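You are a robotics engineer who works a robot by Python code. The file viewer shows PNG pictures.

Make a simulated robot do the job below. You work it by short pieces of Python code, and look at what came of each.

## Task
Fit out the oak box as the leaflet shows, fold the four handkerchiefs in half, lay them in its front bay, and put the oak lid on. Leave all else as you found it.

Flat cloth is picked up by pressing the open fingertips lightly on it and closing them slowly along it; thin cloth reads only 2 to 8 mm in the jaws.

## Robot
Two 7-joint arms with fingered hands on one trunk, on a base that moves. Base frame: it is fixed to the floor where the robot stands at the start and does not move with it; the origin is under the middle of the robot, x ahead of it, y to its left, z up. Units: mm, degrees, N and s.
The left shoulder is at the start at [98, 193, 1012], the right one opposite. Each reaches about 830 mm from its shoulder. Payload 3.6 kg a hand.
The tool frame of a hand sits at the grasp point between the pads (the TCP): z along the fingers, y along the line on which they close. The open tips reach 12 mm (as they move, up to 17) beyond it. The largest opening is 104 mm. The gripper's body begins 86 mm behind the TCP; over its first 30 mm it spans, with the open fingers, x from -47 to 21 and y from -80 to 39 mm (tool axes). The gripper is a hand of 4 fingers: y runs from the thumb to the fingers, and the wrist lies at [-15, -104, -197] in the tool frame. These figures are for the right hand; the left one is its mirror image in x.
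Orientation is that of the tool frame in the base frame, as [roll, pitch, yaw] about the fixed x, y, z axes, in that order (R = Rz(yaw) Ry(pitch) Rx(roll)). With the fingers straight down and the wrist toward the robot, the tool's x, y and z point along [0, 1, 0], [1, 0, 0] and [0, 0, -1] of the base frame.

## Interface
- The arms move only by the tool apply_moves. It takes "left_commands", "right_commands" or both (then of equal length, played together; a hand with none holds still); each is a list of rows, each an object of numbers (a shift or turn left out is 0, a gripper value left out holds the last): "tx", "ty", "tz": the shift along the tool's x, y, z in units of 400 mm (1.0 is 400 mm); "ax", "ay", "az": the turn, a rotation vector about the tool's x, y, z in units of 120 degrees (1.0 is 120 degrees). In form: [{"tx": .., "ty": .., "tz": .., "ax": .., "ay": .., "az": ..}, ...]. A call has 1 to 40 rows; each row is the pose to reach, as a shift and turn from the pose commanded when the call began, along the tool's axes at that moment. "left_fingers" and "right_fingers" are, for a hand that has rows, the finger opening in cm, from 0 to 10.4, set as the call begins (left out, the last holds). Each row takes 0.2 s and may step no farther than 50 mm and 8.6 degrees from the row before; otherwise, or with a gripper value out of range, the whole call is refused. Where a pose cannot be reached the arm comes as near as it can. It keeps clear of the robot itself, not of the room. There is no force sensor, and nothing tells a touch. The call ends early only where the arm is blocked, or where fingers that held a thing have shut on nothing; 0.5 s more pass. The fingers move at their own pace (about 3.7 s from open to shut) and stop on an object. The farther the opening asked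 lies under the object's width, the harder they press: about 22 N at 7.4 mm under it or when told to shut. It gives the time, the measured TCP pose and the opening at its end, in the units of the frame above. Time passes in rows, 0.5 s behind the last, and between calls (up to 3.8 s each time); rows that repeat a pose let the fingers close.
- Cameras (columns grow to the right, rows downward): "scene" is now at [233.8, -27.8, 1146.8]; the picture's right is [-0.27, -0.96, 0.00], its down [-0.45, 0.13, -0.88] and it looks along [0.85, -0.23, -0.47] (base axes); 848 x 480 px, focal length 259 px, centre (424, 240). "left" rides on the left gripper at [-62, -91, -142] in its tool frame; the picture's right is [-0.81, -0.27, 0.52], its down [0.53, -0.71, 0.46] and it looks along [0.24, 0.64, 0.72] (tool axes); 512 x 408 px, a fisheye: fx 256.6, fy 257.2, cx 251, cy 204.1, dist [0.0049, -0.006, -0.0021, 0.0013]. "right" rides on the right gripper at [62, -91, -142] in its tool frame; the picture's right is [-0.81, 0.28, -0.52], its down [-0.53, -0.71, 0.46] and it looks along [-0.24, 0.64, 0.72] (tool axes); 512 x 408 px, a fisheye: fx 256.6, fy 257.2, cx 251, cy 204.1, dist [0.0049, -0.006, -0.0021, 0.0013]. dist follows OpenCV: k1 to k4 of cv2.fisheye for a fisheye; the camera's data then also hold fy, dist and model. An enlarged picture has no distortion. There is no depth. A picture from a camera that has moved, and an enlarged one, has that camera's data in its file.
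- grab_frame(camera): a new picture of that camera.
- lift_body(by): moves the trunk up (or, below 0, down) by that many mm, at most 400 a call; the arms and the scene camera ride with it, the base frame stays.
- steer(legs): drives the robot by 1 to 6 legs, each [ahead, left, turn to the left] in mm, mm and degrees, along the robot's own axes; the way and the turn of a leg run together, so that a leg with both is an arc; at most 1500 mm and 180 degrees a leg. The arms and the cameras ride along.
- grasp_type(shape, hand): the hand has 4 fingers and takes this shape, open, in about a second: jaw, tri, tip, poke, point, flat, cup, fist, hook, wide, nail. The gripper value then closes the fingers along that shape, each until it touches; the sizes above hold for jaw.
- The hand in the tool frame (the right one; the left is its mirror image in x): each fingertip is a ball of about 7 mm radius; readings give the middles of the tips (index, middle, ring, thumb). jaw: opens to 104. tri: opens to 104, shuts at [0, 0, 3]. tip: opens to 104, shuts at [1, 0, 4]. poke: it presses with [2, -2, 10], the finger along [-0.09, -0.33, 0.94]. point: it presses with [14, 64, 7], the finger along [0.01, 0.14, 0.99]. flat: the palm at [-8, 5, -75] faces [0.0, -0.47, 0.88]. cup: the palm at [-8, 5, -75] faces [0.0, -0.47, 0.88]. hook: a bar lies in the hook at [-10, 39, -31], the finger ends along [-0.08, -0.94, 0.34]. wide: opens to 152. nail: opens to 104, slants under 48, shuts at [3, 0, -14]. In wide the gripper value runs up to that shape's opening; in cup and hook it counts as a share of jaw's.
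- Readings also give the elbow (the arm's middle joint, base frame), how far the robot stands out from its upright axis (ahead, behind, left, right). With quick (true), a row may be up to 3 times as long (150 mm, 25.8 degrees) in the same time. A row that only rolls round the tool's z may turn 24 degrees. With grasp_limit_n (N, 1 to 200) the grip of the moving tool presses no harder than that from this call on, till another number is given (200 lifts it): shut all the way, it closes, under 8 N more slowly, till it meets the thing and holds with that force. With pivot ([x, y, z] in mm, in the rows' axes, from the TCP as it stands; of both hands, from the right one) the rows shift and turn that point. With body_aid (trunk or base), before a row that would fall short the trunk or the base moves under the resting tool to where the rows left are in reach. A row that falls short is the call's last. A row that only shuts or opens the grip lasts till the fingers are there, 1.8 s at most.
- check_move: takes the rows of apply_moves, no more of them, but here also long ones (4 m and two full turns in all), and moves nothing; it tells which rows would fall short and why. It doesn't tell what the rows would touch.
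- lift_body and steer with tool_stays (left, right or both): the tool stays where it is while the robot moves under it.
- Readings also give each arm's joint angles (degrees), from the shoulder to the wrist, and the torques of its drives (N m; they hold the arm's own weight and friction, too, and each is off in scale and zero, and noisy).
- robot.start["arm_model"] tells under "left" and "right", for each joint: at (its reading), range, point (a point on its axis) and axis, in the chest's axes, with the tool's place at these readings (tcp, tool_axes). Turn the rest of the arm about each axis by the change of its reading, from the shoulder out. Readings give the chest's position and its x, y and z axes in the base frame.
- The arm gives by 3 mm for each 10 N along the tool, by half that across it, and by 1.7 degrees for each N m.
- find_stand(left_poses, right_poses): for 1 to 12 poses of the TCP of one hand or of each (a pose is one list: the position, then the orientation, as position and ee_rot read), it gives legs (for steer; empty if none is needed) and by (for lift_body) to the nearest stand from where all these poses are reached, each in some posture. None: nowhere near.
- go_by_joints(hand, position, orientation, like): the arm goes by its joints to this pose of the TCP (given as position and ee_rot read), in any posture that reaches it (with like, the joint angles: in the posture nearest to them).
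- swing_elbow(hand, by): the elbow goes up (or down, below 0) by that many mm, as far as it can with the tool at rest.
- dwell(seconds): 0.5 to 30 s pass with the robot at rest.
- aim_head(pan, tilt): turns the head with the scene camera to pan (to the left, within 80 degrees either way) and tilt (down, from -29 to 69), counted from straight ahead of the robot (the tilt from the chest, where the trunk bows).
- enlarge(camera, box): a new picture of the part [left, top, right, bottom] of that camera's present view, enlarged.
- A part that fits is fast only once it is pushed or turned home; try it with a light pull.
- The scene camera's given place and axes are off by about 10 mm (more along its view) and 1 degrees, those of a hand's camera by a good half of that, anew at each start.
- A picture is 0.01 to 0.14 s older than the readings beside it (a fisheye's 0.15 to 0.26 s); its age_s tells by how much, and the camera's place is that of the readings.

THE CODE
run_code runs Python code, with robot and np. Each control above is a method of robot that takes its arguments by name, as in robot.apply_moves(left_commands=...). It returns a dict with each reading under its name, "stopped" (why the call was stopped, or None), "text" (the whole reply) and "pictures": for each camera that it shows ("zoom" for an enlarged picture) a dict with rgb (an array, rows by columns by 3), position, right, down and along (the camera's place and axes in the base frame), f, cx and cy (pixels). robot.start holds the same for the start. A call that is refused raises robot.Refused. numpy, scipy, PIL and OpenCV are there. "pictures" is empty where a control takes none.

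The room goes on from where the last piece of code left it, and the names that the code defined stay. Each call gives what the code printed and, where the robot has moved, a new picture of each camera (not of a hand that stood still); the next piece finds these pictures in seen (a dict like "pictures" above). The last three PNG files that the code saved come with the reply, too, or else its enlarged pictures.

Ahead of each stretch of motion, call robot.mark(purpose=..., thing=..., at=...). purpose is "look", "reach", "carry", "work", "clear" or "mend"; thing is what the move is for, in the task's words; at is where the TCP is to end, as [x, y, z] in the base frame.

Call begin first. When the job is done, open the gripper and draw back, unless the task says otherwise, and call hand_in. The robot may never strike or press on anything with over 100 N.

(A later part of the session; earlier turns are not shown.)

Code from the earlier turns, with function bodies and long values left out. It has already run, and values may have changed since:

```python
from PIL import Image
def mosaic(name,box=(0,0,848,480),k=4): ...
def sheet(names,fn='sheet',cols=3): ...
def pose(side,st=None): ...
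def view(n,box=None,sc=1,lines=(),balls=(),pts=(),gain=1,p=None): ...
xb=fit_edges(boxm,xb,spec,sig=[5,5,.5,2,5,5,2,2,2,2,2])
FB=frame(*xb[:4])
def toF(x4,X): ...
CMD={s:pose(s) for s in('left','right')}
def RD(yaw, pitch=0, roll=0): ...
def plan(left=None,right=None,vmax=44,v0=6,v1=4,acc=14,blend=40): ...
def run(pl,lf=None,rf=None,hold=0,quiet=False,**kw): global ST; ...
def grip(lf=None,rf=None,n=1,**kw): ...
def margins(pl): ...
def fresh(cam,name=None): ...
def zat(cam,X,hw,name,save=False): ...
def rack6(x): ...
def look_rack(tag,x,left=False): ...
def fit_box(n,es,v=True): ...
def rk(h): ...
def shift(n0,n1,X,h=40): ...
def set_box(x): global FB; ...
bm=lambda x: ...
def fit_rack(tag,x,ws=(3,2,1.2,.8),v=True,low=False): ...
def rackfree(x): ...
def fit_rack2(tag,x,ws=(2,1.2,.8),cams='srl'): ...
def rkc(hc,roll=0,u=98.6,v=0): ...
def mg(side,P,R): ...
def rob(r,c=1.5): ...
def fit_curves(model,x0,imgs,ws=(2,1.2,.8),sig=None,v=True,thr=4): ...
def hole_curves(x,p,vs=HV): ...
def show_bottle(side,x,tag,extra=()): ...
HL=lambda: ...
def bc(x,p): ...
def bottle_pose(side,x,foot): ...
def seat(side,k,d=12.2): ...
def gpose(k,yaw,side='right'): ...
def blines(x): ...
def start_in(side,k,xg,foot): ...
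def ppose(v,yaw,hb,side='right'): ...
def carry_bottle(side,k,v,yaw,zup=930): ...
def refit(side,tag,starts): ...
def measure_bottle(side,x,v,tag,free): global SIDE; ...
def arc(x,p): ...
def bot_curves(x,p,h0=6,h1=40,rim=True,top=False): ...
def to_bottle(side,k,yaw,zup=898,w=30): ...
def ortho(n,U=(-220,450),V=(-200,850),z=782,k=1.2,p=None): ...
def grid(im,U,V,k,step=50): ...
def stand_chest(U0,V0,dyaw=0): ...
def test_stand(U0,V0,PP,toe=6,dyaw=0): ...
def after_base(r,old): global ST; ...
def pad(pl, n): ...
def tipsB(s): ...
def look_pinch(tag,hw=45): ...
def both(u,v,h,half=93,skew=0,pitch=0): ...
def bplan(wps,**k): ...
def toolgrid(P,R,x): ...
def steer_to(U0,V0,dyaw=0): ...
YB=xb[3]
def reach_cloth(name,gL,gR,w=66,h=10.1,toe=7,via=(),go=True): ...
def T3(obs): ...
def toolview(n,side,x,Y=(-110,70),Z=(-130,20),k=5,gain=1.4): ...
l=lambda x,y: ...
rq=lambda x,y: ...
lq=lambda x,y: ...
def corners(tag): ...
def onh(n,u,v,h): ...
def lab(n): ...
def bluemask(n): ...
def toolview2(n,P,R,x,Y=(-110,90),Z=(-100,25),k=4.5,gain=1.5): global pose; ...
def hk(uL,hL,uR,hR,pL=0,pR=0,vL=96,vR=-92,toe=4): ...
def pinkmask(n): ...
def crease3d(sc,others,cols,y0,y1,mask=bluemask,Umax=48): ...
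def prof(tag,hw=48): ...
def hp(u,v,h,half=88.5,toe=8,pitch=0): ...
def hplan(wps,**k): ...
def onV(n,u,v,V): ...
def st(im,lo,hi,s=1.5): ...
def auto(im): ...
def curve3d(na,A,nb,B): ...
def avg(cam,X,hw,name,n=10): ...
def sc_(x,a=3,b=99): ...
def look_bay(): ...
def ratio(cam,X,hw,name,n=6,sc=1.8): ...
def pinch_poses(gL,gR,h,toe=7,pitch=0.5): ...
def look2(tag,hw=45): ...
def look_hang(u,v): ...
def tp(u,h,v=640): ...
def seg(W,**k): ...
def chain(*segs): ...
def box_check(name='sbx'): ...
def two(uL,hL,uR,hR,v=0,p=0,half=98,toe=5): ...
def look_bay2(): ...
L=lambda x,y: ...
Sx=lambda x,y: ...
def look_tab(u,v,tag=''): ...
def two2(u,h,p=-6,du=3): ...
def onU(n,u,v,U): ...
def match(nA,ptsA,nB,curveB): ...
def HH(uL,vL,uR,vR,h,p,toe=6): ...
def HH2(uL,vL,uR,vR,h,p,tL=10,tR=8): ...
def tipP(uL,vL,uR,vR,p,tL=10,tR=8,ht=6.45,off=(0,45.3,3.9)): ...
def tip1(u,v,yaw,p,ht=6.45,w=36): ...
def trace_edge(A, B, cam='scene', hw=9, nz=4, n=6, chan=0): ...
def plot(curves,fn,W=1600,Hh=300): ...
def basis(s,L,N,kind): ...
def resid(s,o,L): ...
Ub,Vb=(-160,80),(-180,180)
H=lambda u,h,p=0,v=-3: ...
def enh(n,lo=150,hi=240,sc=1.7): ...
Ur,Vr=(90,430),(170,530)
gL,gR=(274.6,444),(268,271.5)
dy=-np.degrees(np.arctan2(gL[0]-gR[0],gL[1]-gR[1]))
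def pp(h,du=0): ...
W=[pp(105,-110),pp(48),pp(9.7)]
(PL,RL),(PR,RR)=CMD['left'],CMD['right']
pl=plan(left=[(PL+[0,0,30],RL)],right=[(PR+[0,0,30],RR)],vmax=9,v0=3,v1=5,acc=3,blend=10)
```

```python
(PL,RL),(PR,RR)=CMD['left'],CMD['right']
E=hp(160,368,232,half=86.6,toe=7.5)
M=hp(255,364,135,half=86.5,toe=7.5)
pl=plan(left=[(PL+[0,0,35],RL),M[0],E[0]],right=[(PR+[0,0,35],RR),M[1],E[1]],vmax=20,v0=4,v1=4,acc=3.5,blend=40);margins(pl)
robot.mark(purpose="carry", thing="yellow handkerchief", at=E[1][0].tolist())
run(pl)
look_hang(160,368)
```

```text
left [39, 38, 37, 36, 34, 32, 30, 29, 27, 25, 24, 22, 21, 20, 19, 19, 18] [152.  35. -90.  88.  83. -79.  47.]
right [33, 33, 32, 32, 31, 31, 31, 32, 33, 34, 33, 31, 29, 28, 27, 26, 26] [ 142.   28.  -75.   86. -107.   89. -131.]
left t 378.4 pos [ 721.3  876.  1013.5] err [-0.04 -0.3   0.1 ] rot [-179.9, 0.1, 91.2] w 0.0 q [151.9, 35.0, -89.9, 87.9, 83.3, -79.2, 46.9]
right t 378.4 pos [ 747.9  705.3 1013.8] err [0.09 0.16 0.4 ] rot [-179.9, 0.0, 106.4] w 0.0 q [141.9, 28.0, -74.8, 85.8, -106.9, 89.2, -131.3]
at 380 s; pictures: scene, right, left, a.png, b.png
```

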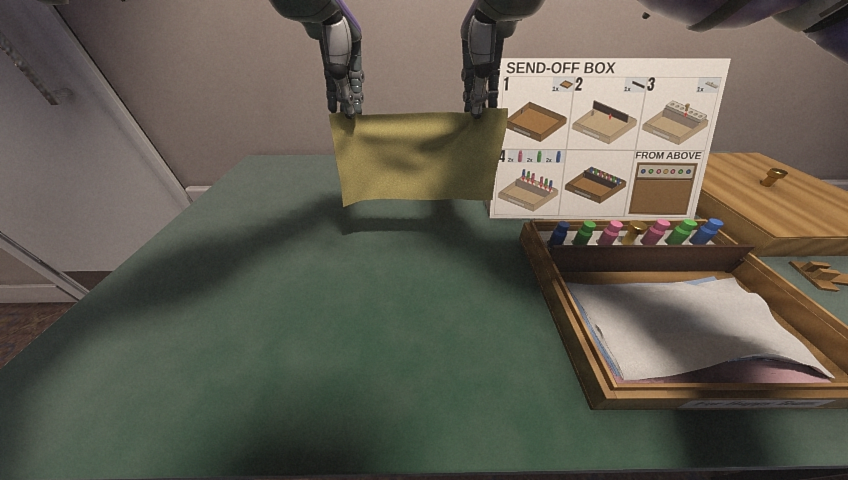

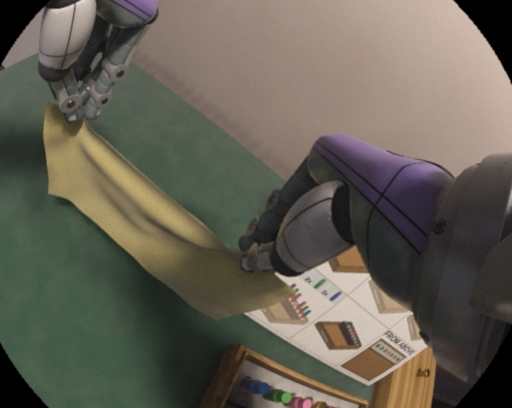

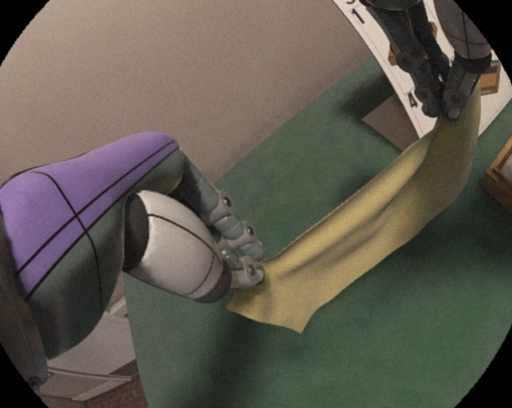

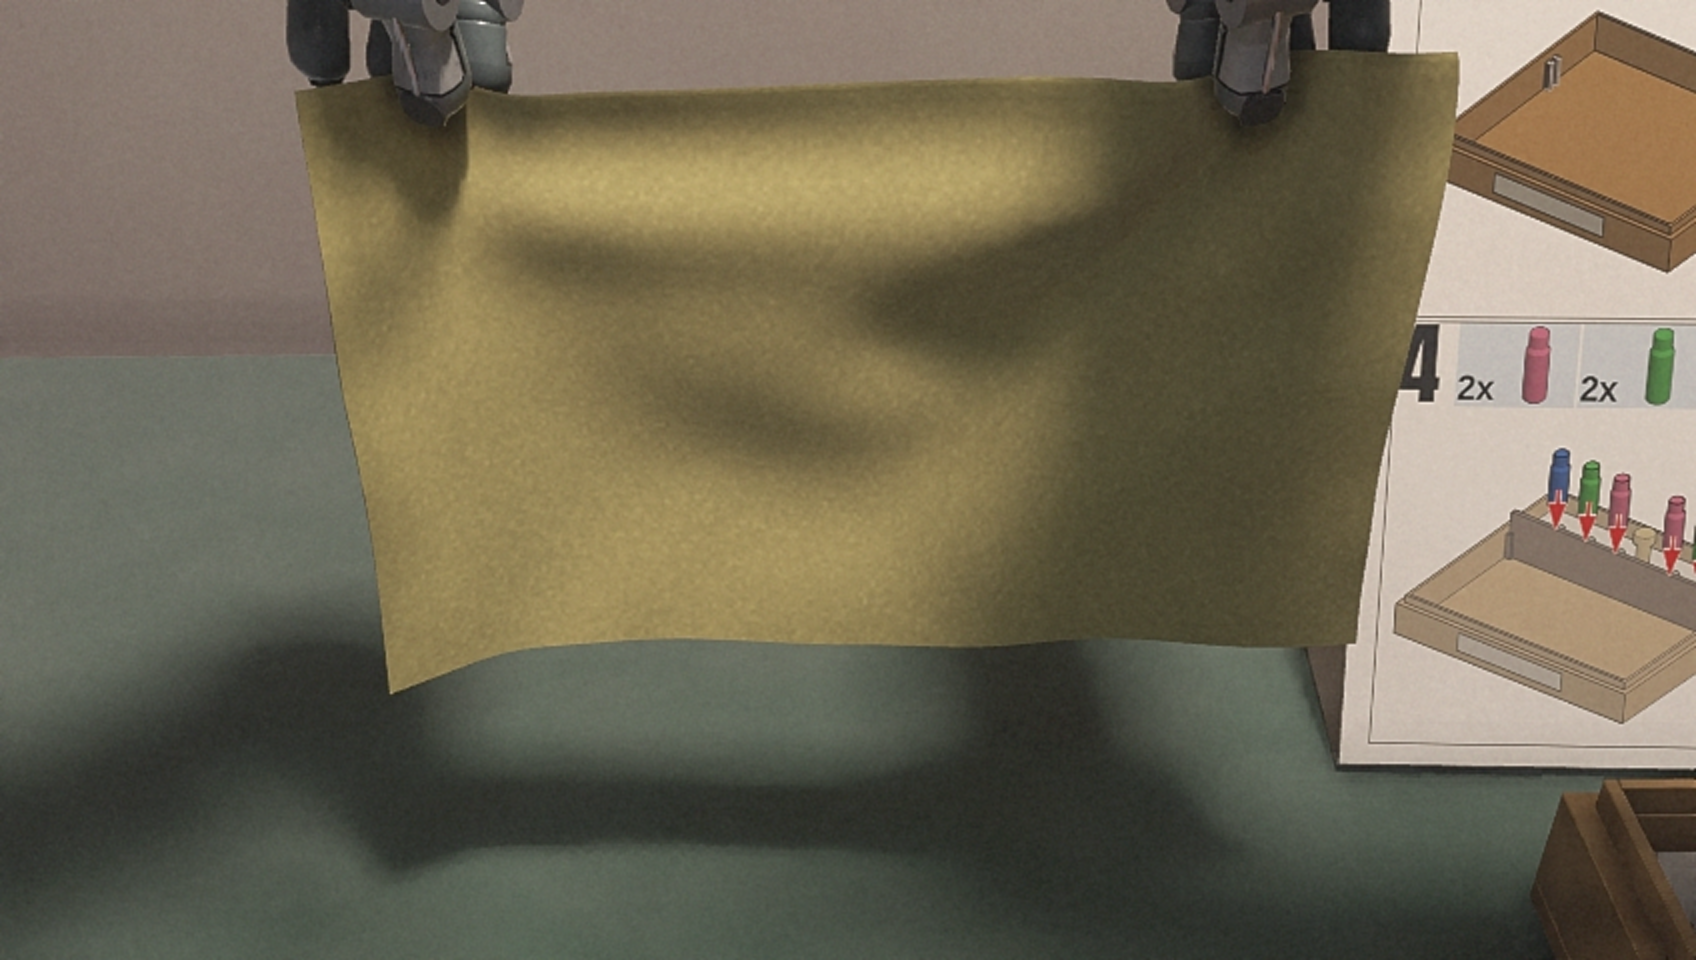

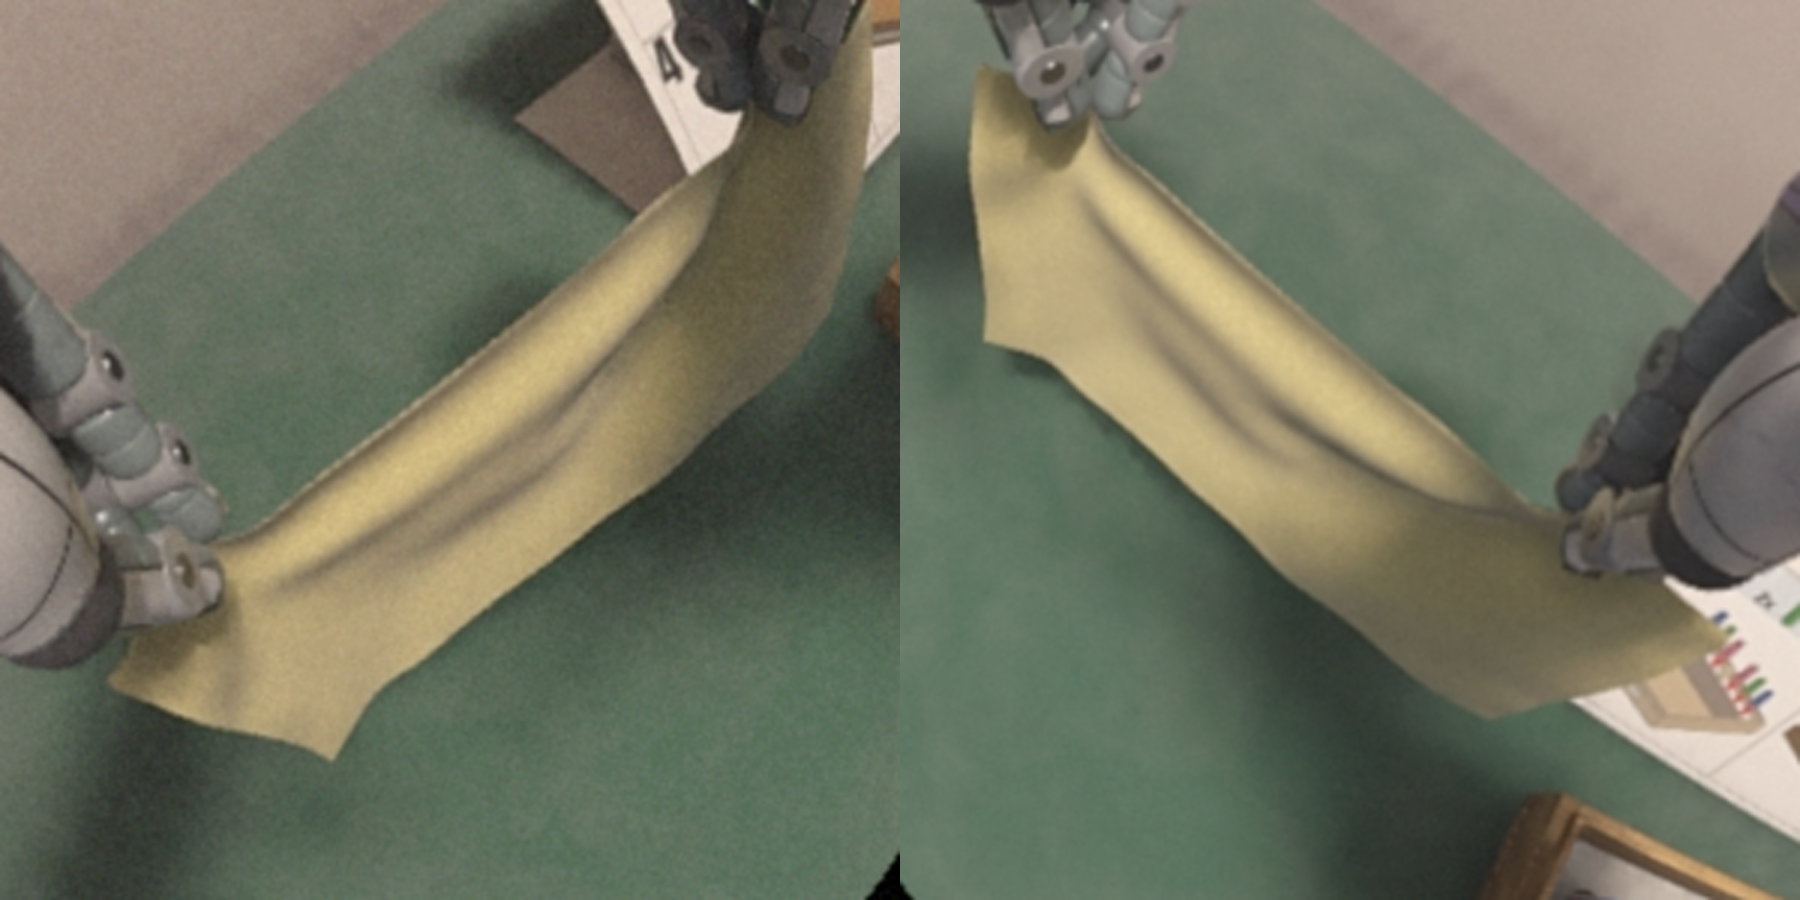

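```python
print('NL',T3([('sbh',390/2,693/2),('lbh',190+332/3,80+761/3),('rbh',20+85/3,80+342/3)]))
print('NR',T3([('sbh',1356/2,643/2),('lbh',190+830/3,80+312/3),('rbh',20+590/3,80+718/3)]))
print('topL',T3([('sbh',296/2,92/2),('lbh',190+110/3,80+685/3),('rbh',20+80/3,80+67/3)]))
print('topR',T3([('sbh',1458/2,53/2),('rbh',20+830/3,80+636/3)]))
hemS=np.array([(390,693),(450,672),(520,650),(650,640),(800,643),(950,647),(1090,639),(1230,646),(1356,643)])/2
hemL=np.array([(378,692),(450,638),(560,552),(650,483),(720,420),(790,362)])/3+[190,80]
print(match('lbh',hemL,'sbh',hemS))
robot.mark(purpose="carry", thing="yellow handkerchief", at=FB(30,40,232).tolist())
steer_to(-595,105)
for s in('left','right'):print(toF(xb,pose(s)[0]).round(1))
x=box_check()
look_bay2()
```

```text
NL (array([135.4, 490.9,  81.5]), [0.2, 0.5, 0.5])
NR (array([143.1, 235.3,  90.5]), [0.8, 1.0, 0.4])
topL (array([143.2, 481.4, 228.5]), [0.2, 0.6, 0.5])
topR (array([150.4, 236.5, 233. ]), [0.4, 0.4])
[[148.  462.   85.    0.5]
 [148.  429.   90.    0.8]
 [148.  379.   88.    0.9]
 [146.  338.   89.    0.7]
 [144.  303.   92.    0.6]
 [141.  266.   92.    0.7]]
t 382.5 base [29.9, 414.5, 8.9] [-593.89  103.88 -781.4 ] None {'left': array([ 31.38, 212.71, 231.7 ]), 'right': array([ 31.84,  39.61, 231.6 ])}
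[ 31.4 212.7 231.7]
[ 31.8  39.6 231.6]
sbx:lF n24 0.05/0.04 | sbx:wF n24 -0.02/0.03 | sbx:wL n24 0.03/0.02 | sbx:wR n14 -1.54/0.03 | 
[632.49 402.35   8.79] [-0.2 -0.2  0. ]
at 383 s; pictures: scene, right, left, a.png, b.png
```

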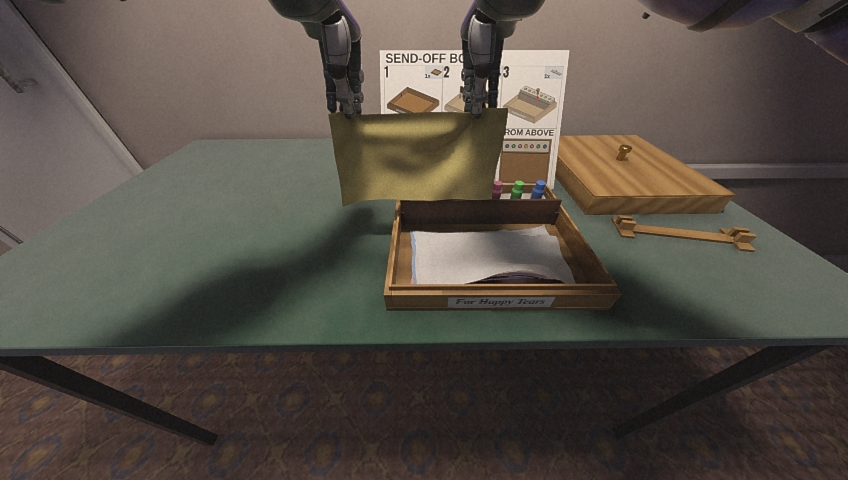

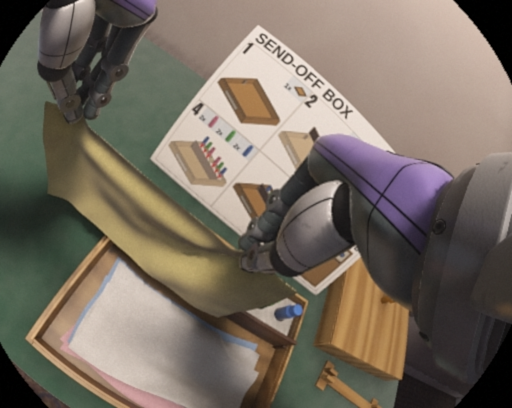

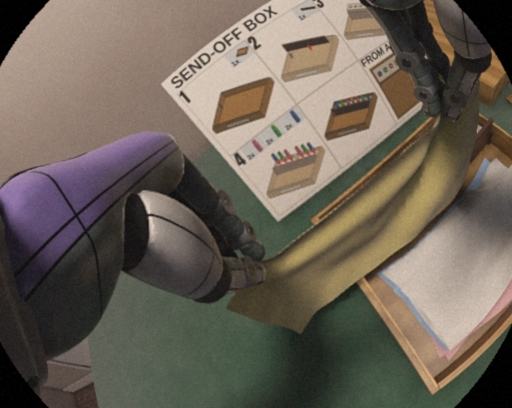

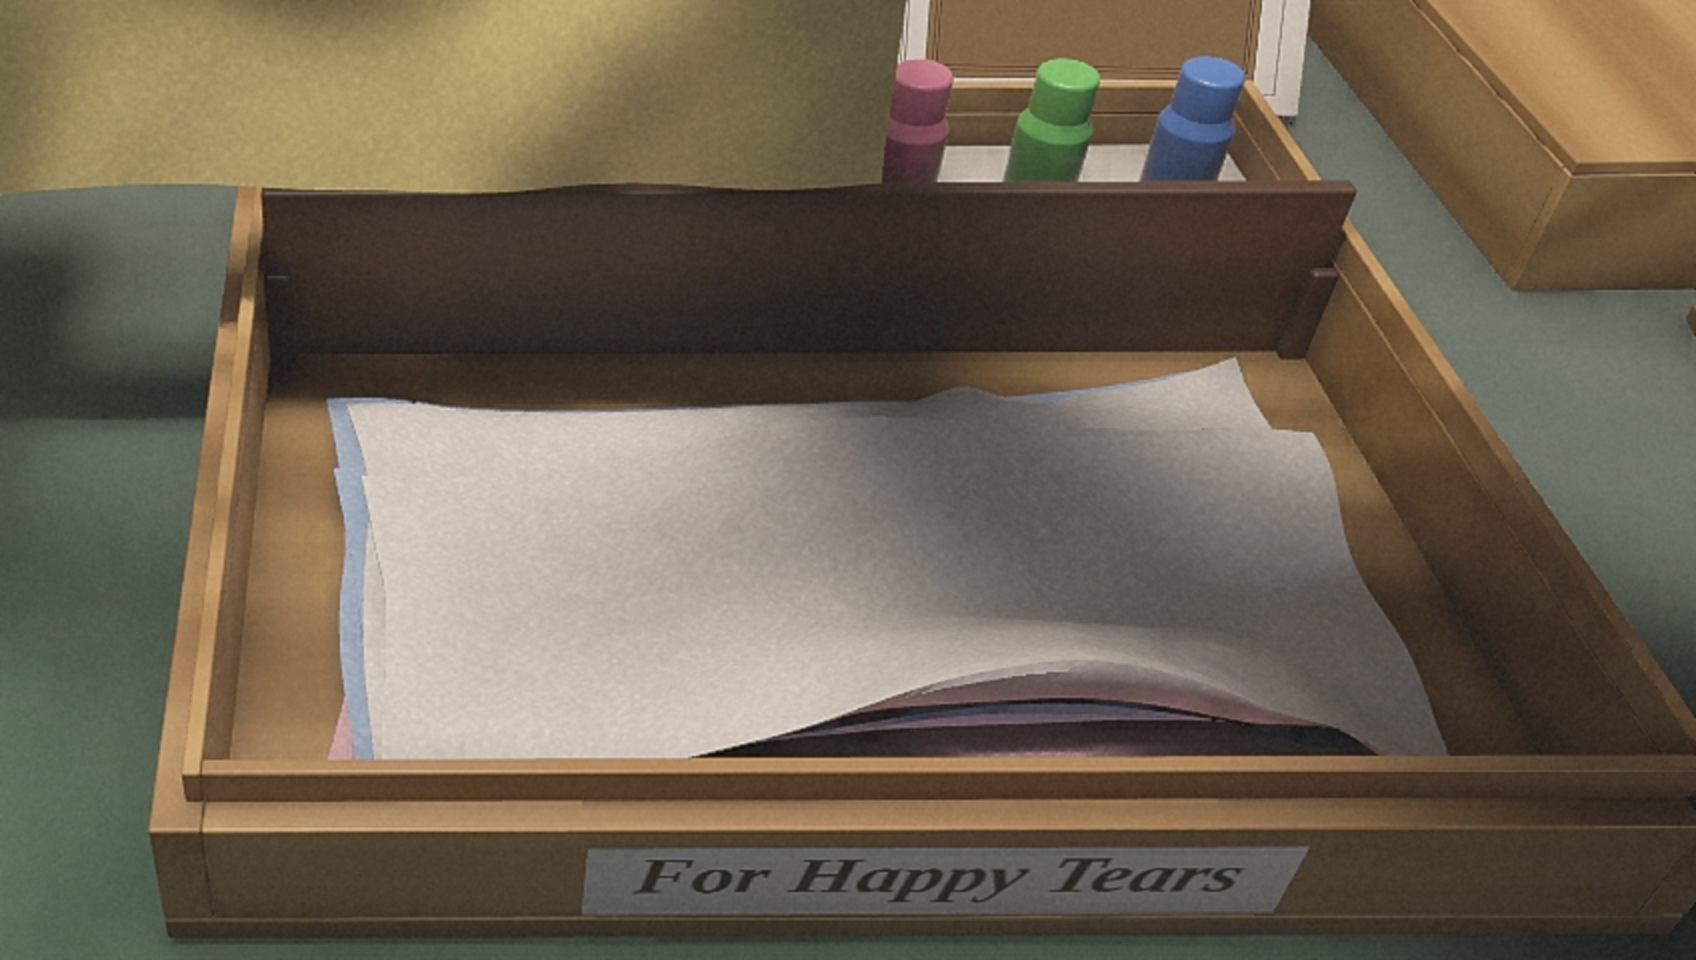

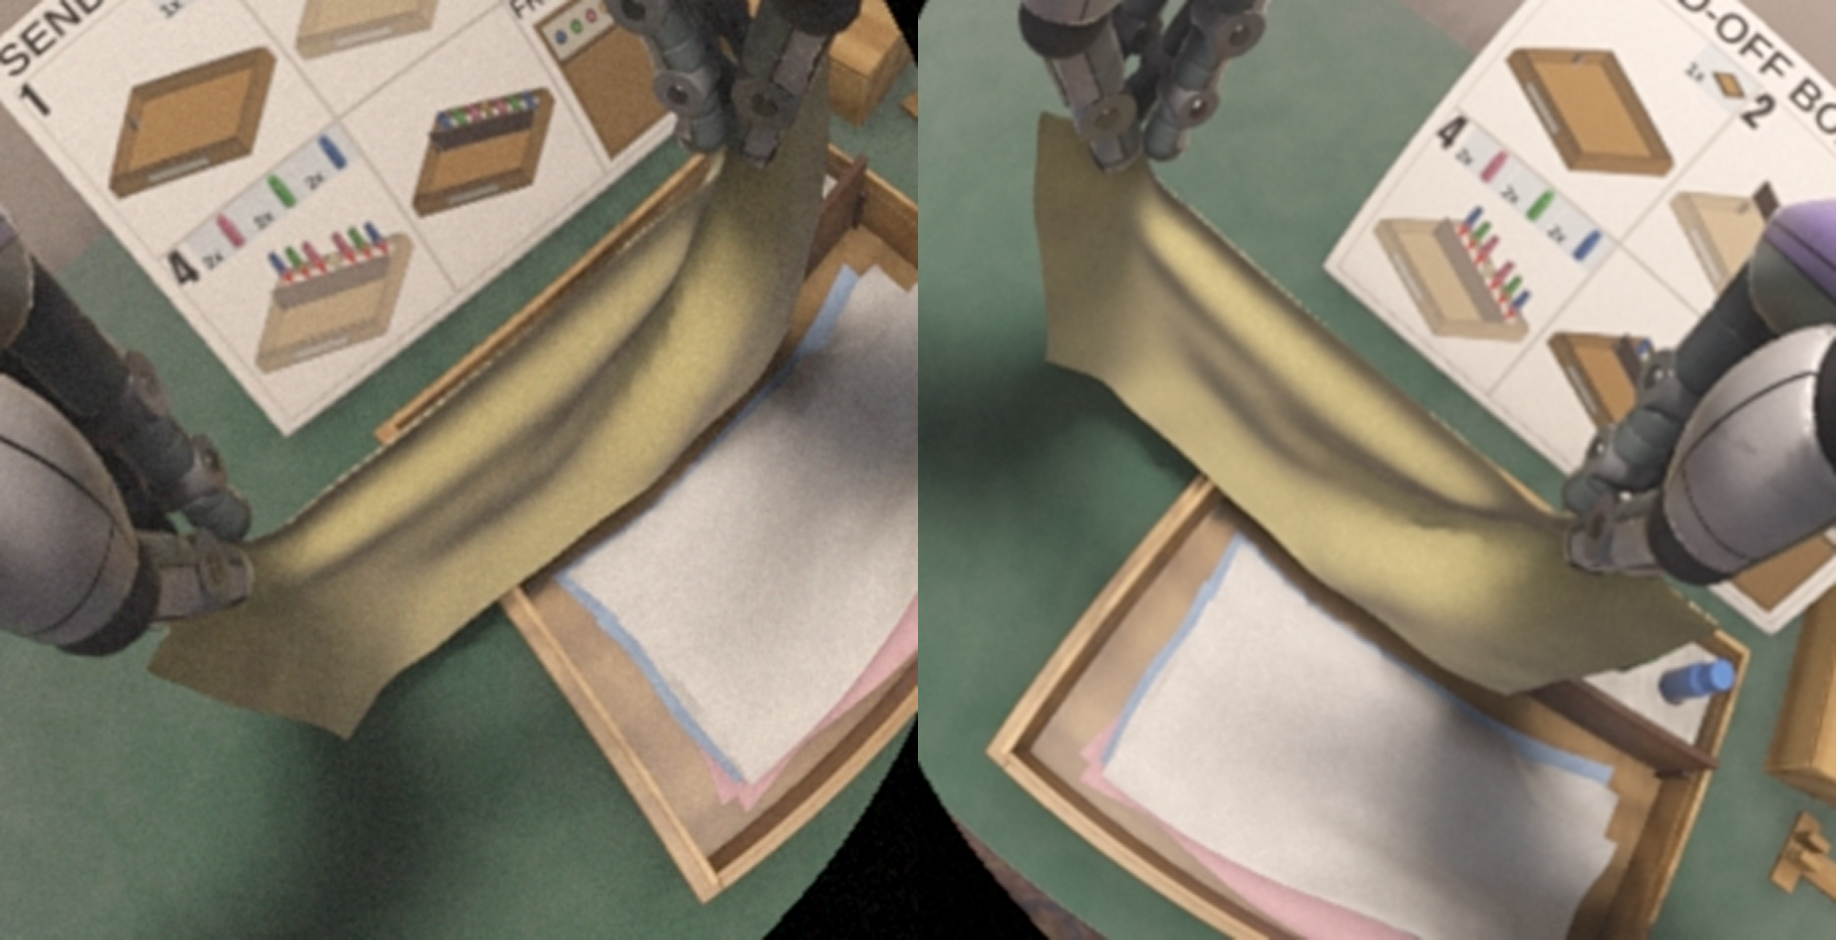

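```python
H=lambda u,h,p=0,v=4:hp(u,v,h,half=86.6,toe=7.5,pitch=p)
pl=chain(([H(37,222,v=26),H(39,200),H(39,172)],dict(vmax=30,v0=5,v1=7,acc=6,blend=25)),
         ([H(36,160),H(14,136),H(-42,88),H(-96,40)],dict(vmax=16,v0=7,v1=3,acc=3.5,blend=15)))
margins(pl);print(len(pl['left']))
robot.mark(purpose="carry", thing="yellow handkerchief", at=pl['right'][-1][0].tolist())
run(pl)
look_bay2()
sheet([grid(ortho('rc',U=Ub,V=Vb,z=781.4+16,k=2.5),Ub,Vb,2.5),grid(ortho('lc',U=Ub,V=Vb,z=781.4+16,k=2.5),Ub,Vb,2.5)],cols=2,fn='c')
```

```text
left [18, 18, 18, 18, 19, 19, 20, 21, 22, 23, 23, 24, 24, 25, 25, 26, 26, 27, 28, 28, 28, 26, 25, 24, 23] [ 139.   25. -102.  121.   59.  -79.   94.]
right [26, 26, 27, 27, 28, 29, 30, 30, 30, 31, 32, 33, 35, 36, 36, 33, 29, 26, 23, 20, 17, 15, 14, 13, 12] [ 120.   66.  -80.  132. -123.   75. -119.]
25
left t 388.7 pos [523.5 476.1 821.5] err [-0.47 -1.36  0.1 ] rot [-179.9, 0.1, 91.3] w 0.0 q [139.6, 24.9, -101.7, 120.8, 58.9, -78.8, 94.0]
right t 388.7 pos [550.1 306.1 821.1] err [-0.34 -0.19 -0.3 ] rot [-179.9, 0.0, 106.5] w 0.0 q [119.3, 65.9, -80.1, 131.8, -122.5, 75.0, -118.8]
at 389 s; pictures: scene, right, left, a.png, b.png, c.png
```

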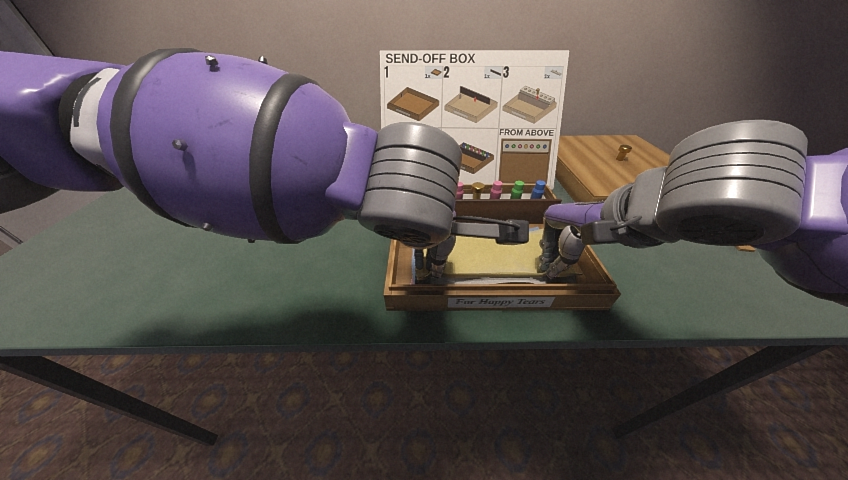

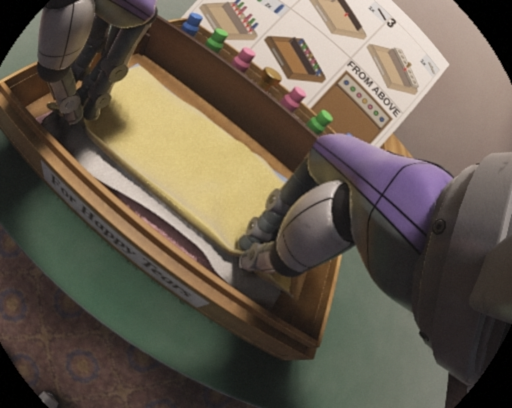

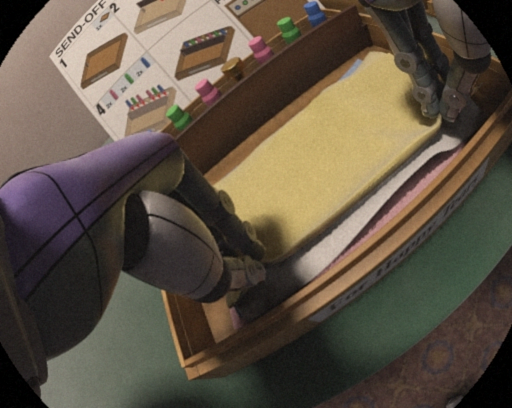

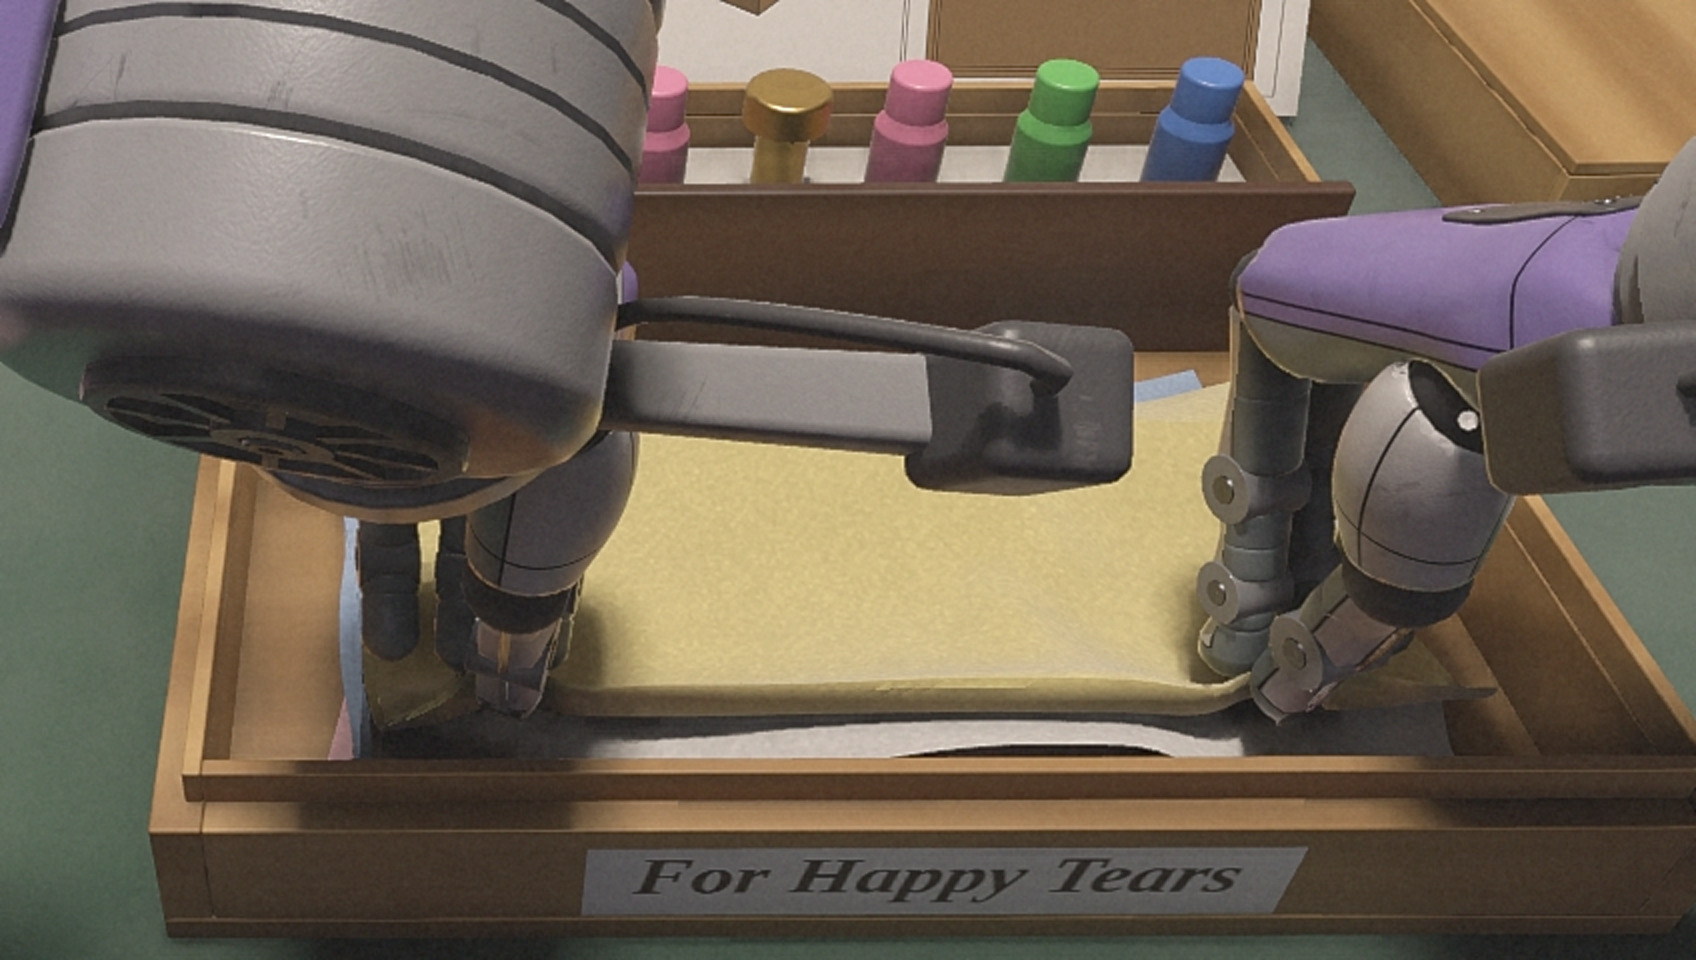

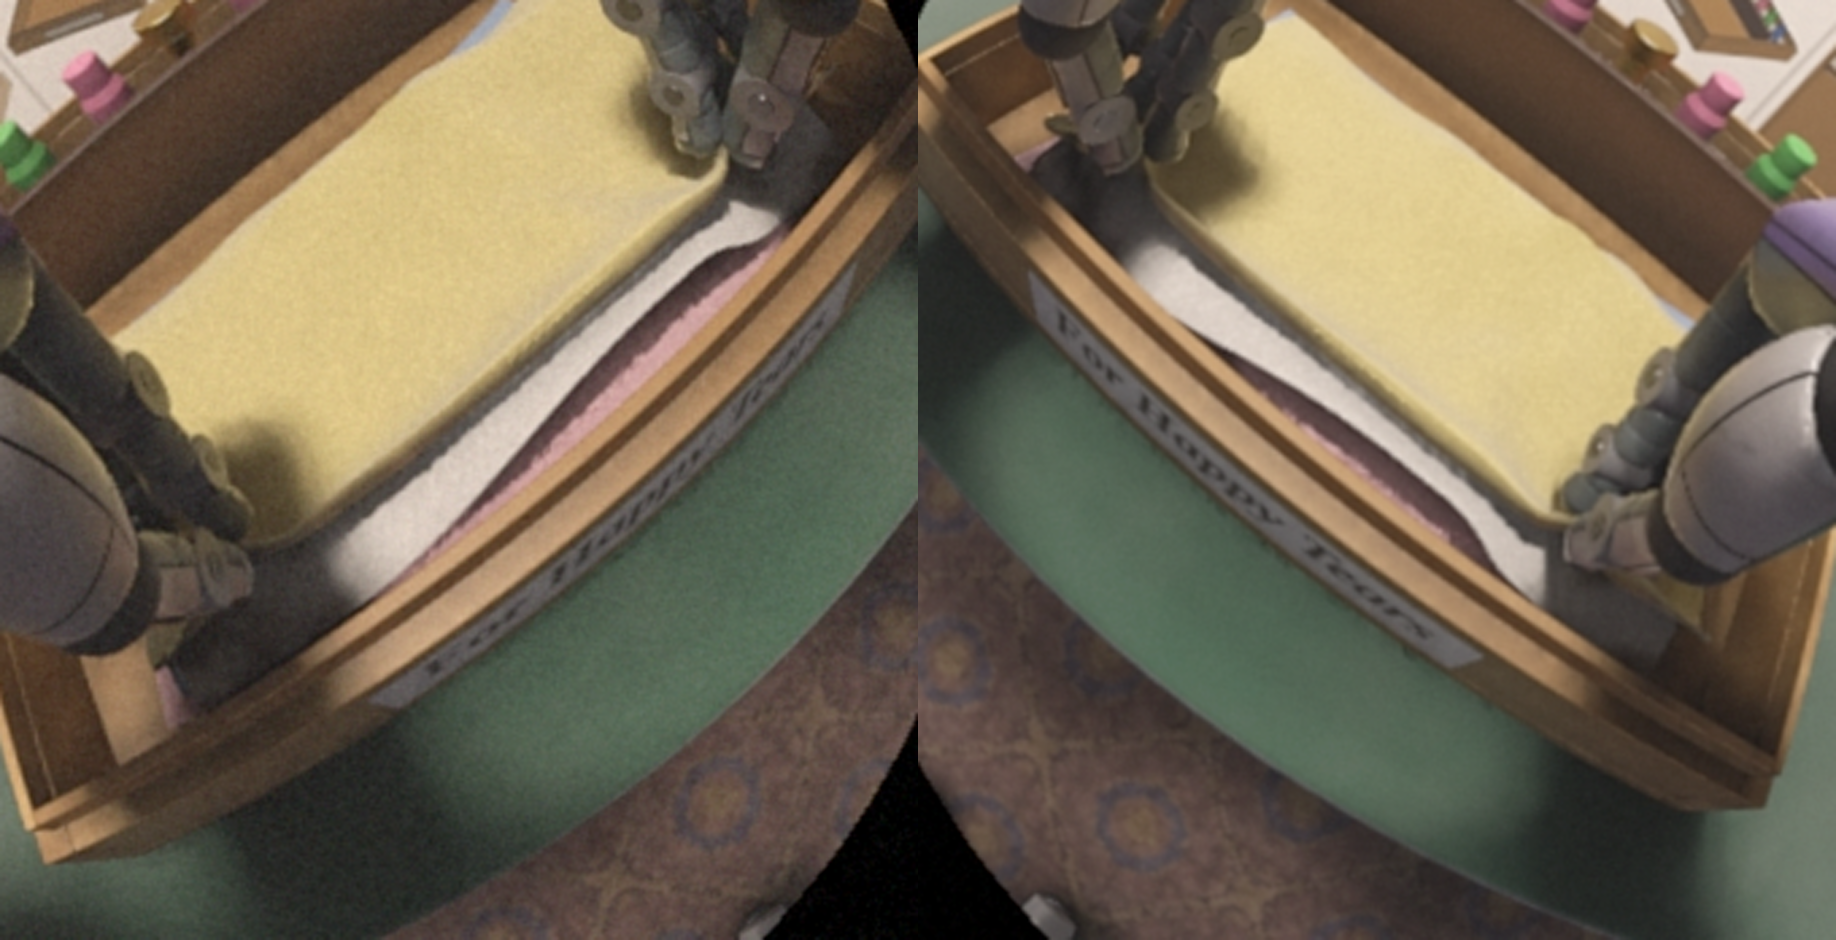

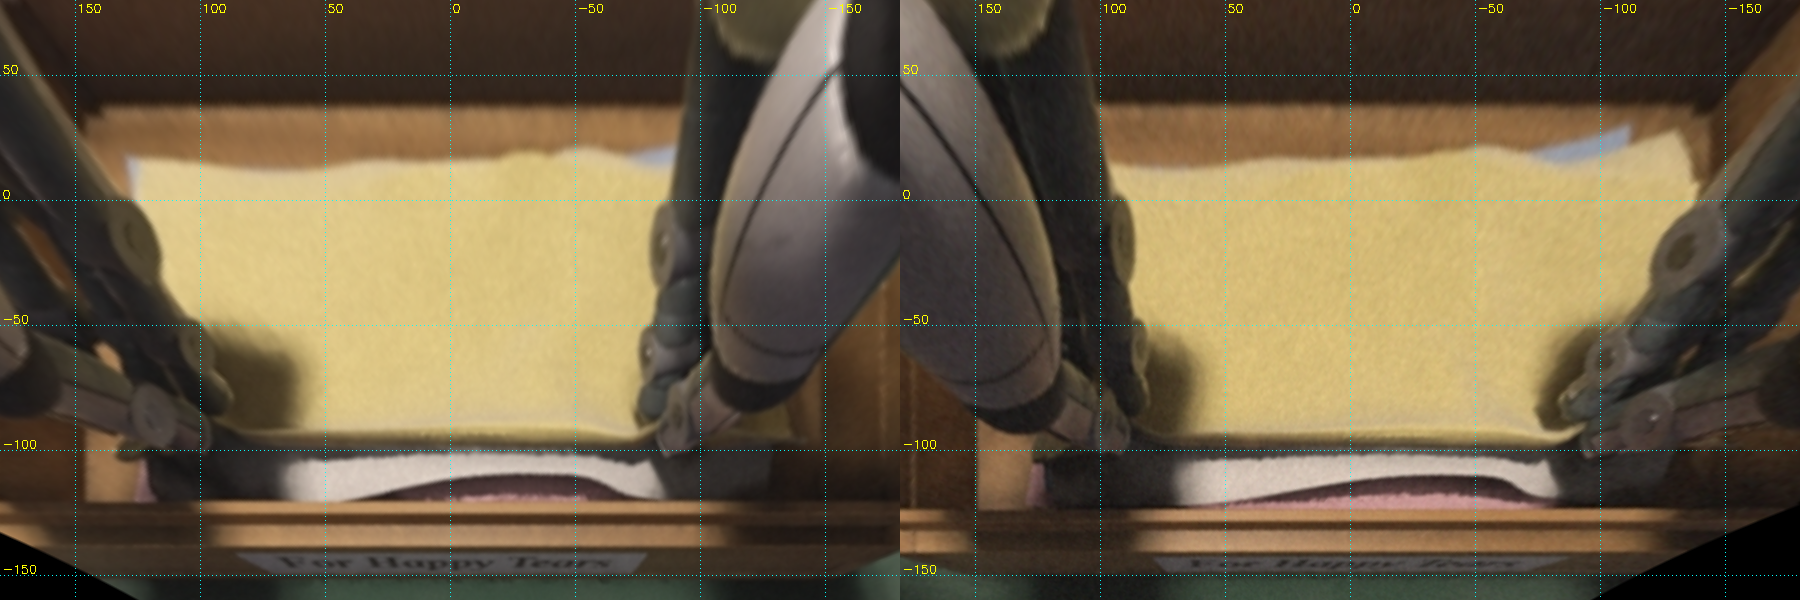

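```python
L1=(FB(-105,215,135),RD(YB-25,0));R1=(FB(-100,-120,140),RD(YB+2,0))
robot.mark(purpose="clear", thing="yellow handkerchief", at=R1[0].tolist())
pl=chain(([H(-96,38)],dict(vmax=2,v0=2,v1=2,acc=1,blend=1)),([H(-96,55),H(-95,100),(L1,R1)],dict(vmax=36,v0=3,v1=5,acc=7,blend=30)))
margins(pl);print(len(pl['left']))
run(pl,lf=15,rf=15)
zat('scene',FB(-30,0,30),125,'sc');Image.fromarray(view('sc',gain=1.2,sc=2)).save('a.png')
fresh('left','lc');fresh('right','rc')
sheet([view('lc',gain=1.2,sc=1.8),view('rc',gain=1.2,sc=1.8)],cols=2,fn='b')
```

```text
left [23, 23, 23, 23, 24, 24, 22, 19, 18, 17, 17, 17, 17] [148.  55. -93. 127.  80. -69.  51.]
right [12, 12, 12, 12, 12, 13, 13, 14, 14, 15, 15, 15, 15] [ 131.   69.  -72.  129. -107.   86. -123.]
13
left t 391.8 pos [495.7 598.4 917.1] err [-0.37 -0.62  0.7 ] rot [179.6, 0.1, 74.1] w 14.6 q [148.7, 55.4, -93.5, 127.6, 79.7, -69.1, 52.1]
right t 391.8 pos [552.2 268.4 922. ] err [-0.   -0.32  0.6 ] rot [179.9, -0.2, 101.0] w 15.3 q [130.3, 68.8, -70.8, 128.4, -106.4, 86.1, -123.6]
at 392 s; pictures: scene, right, left, a.png, b.png
```

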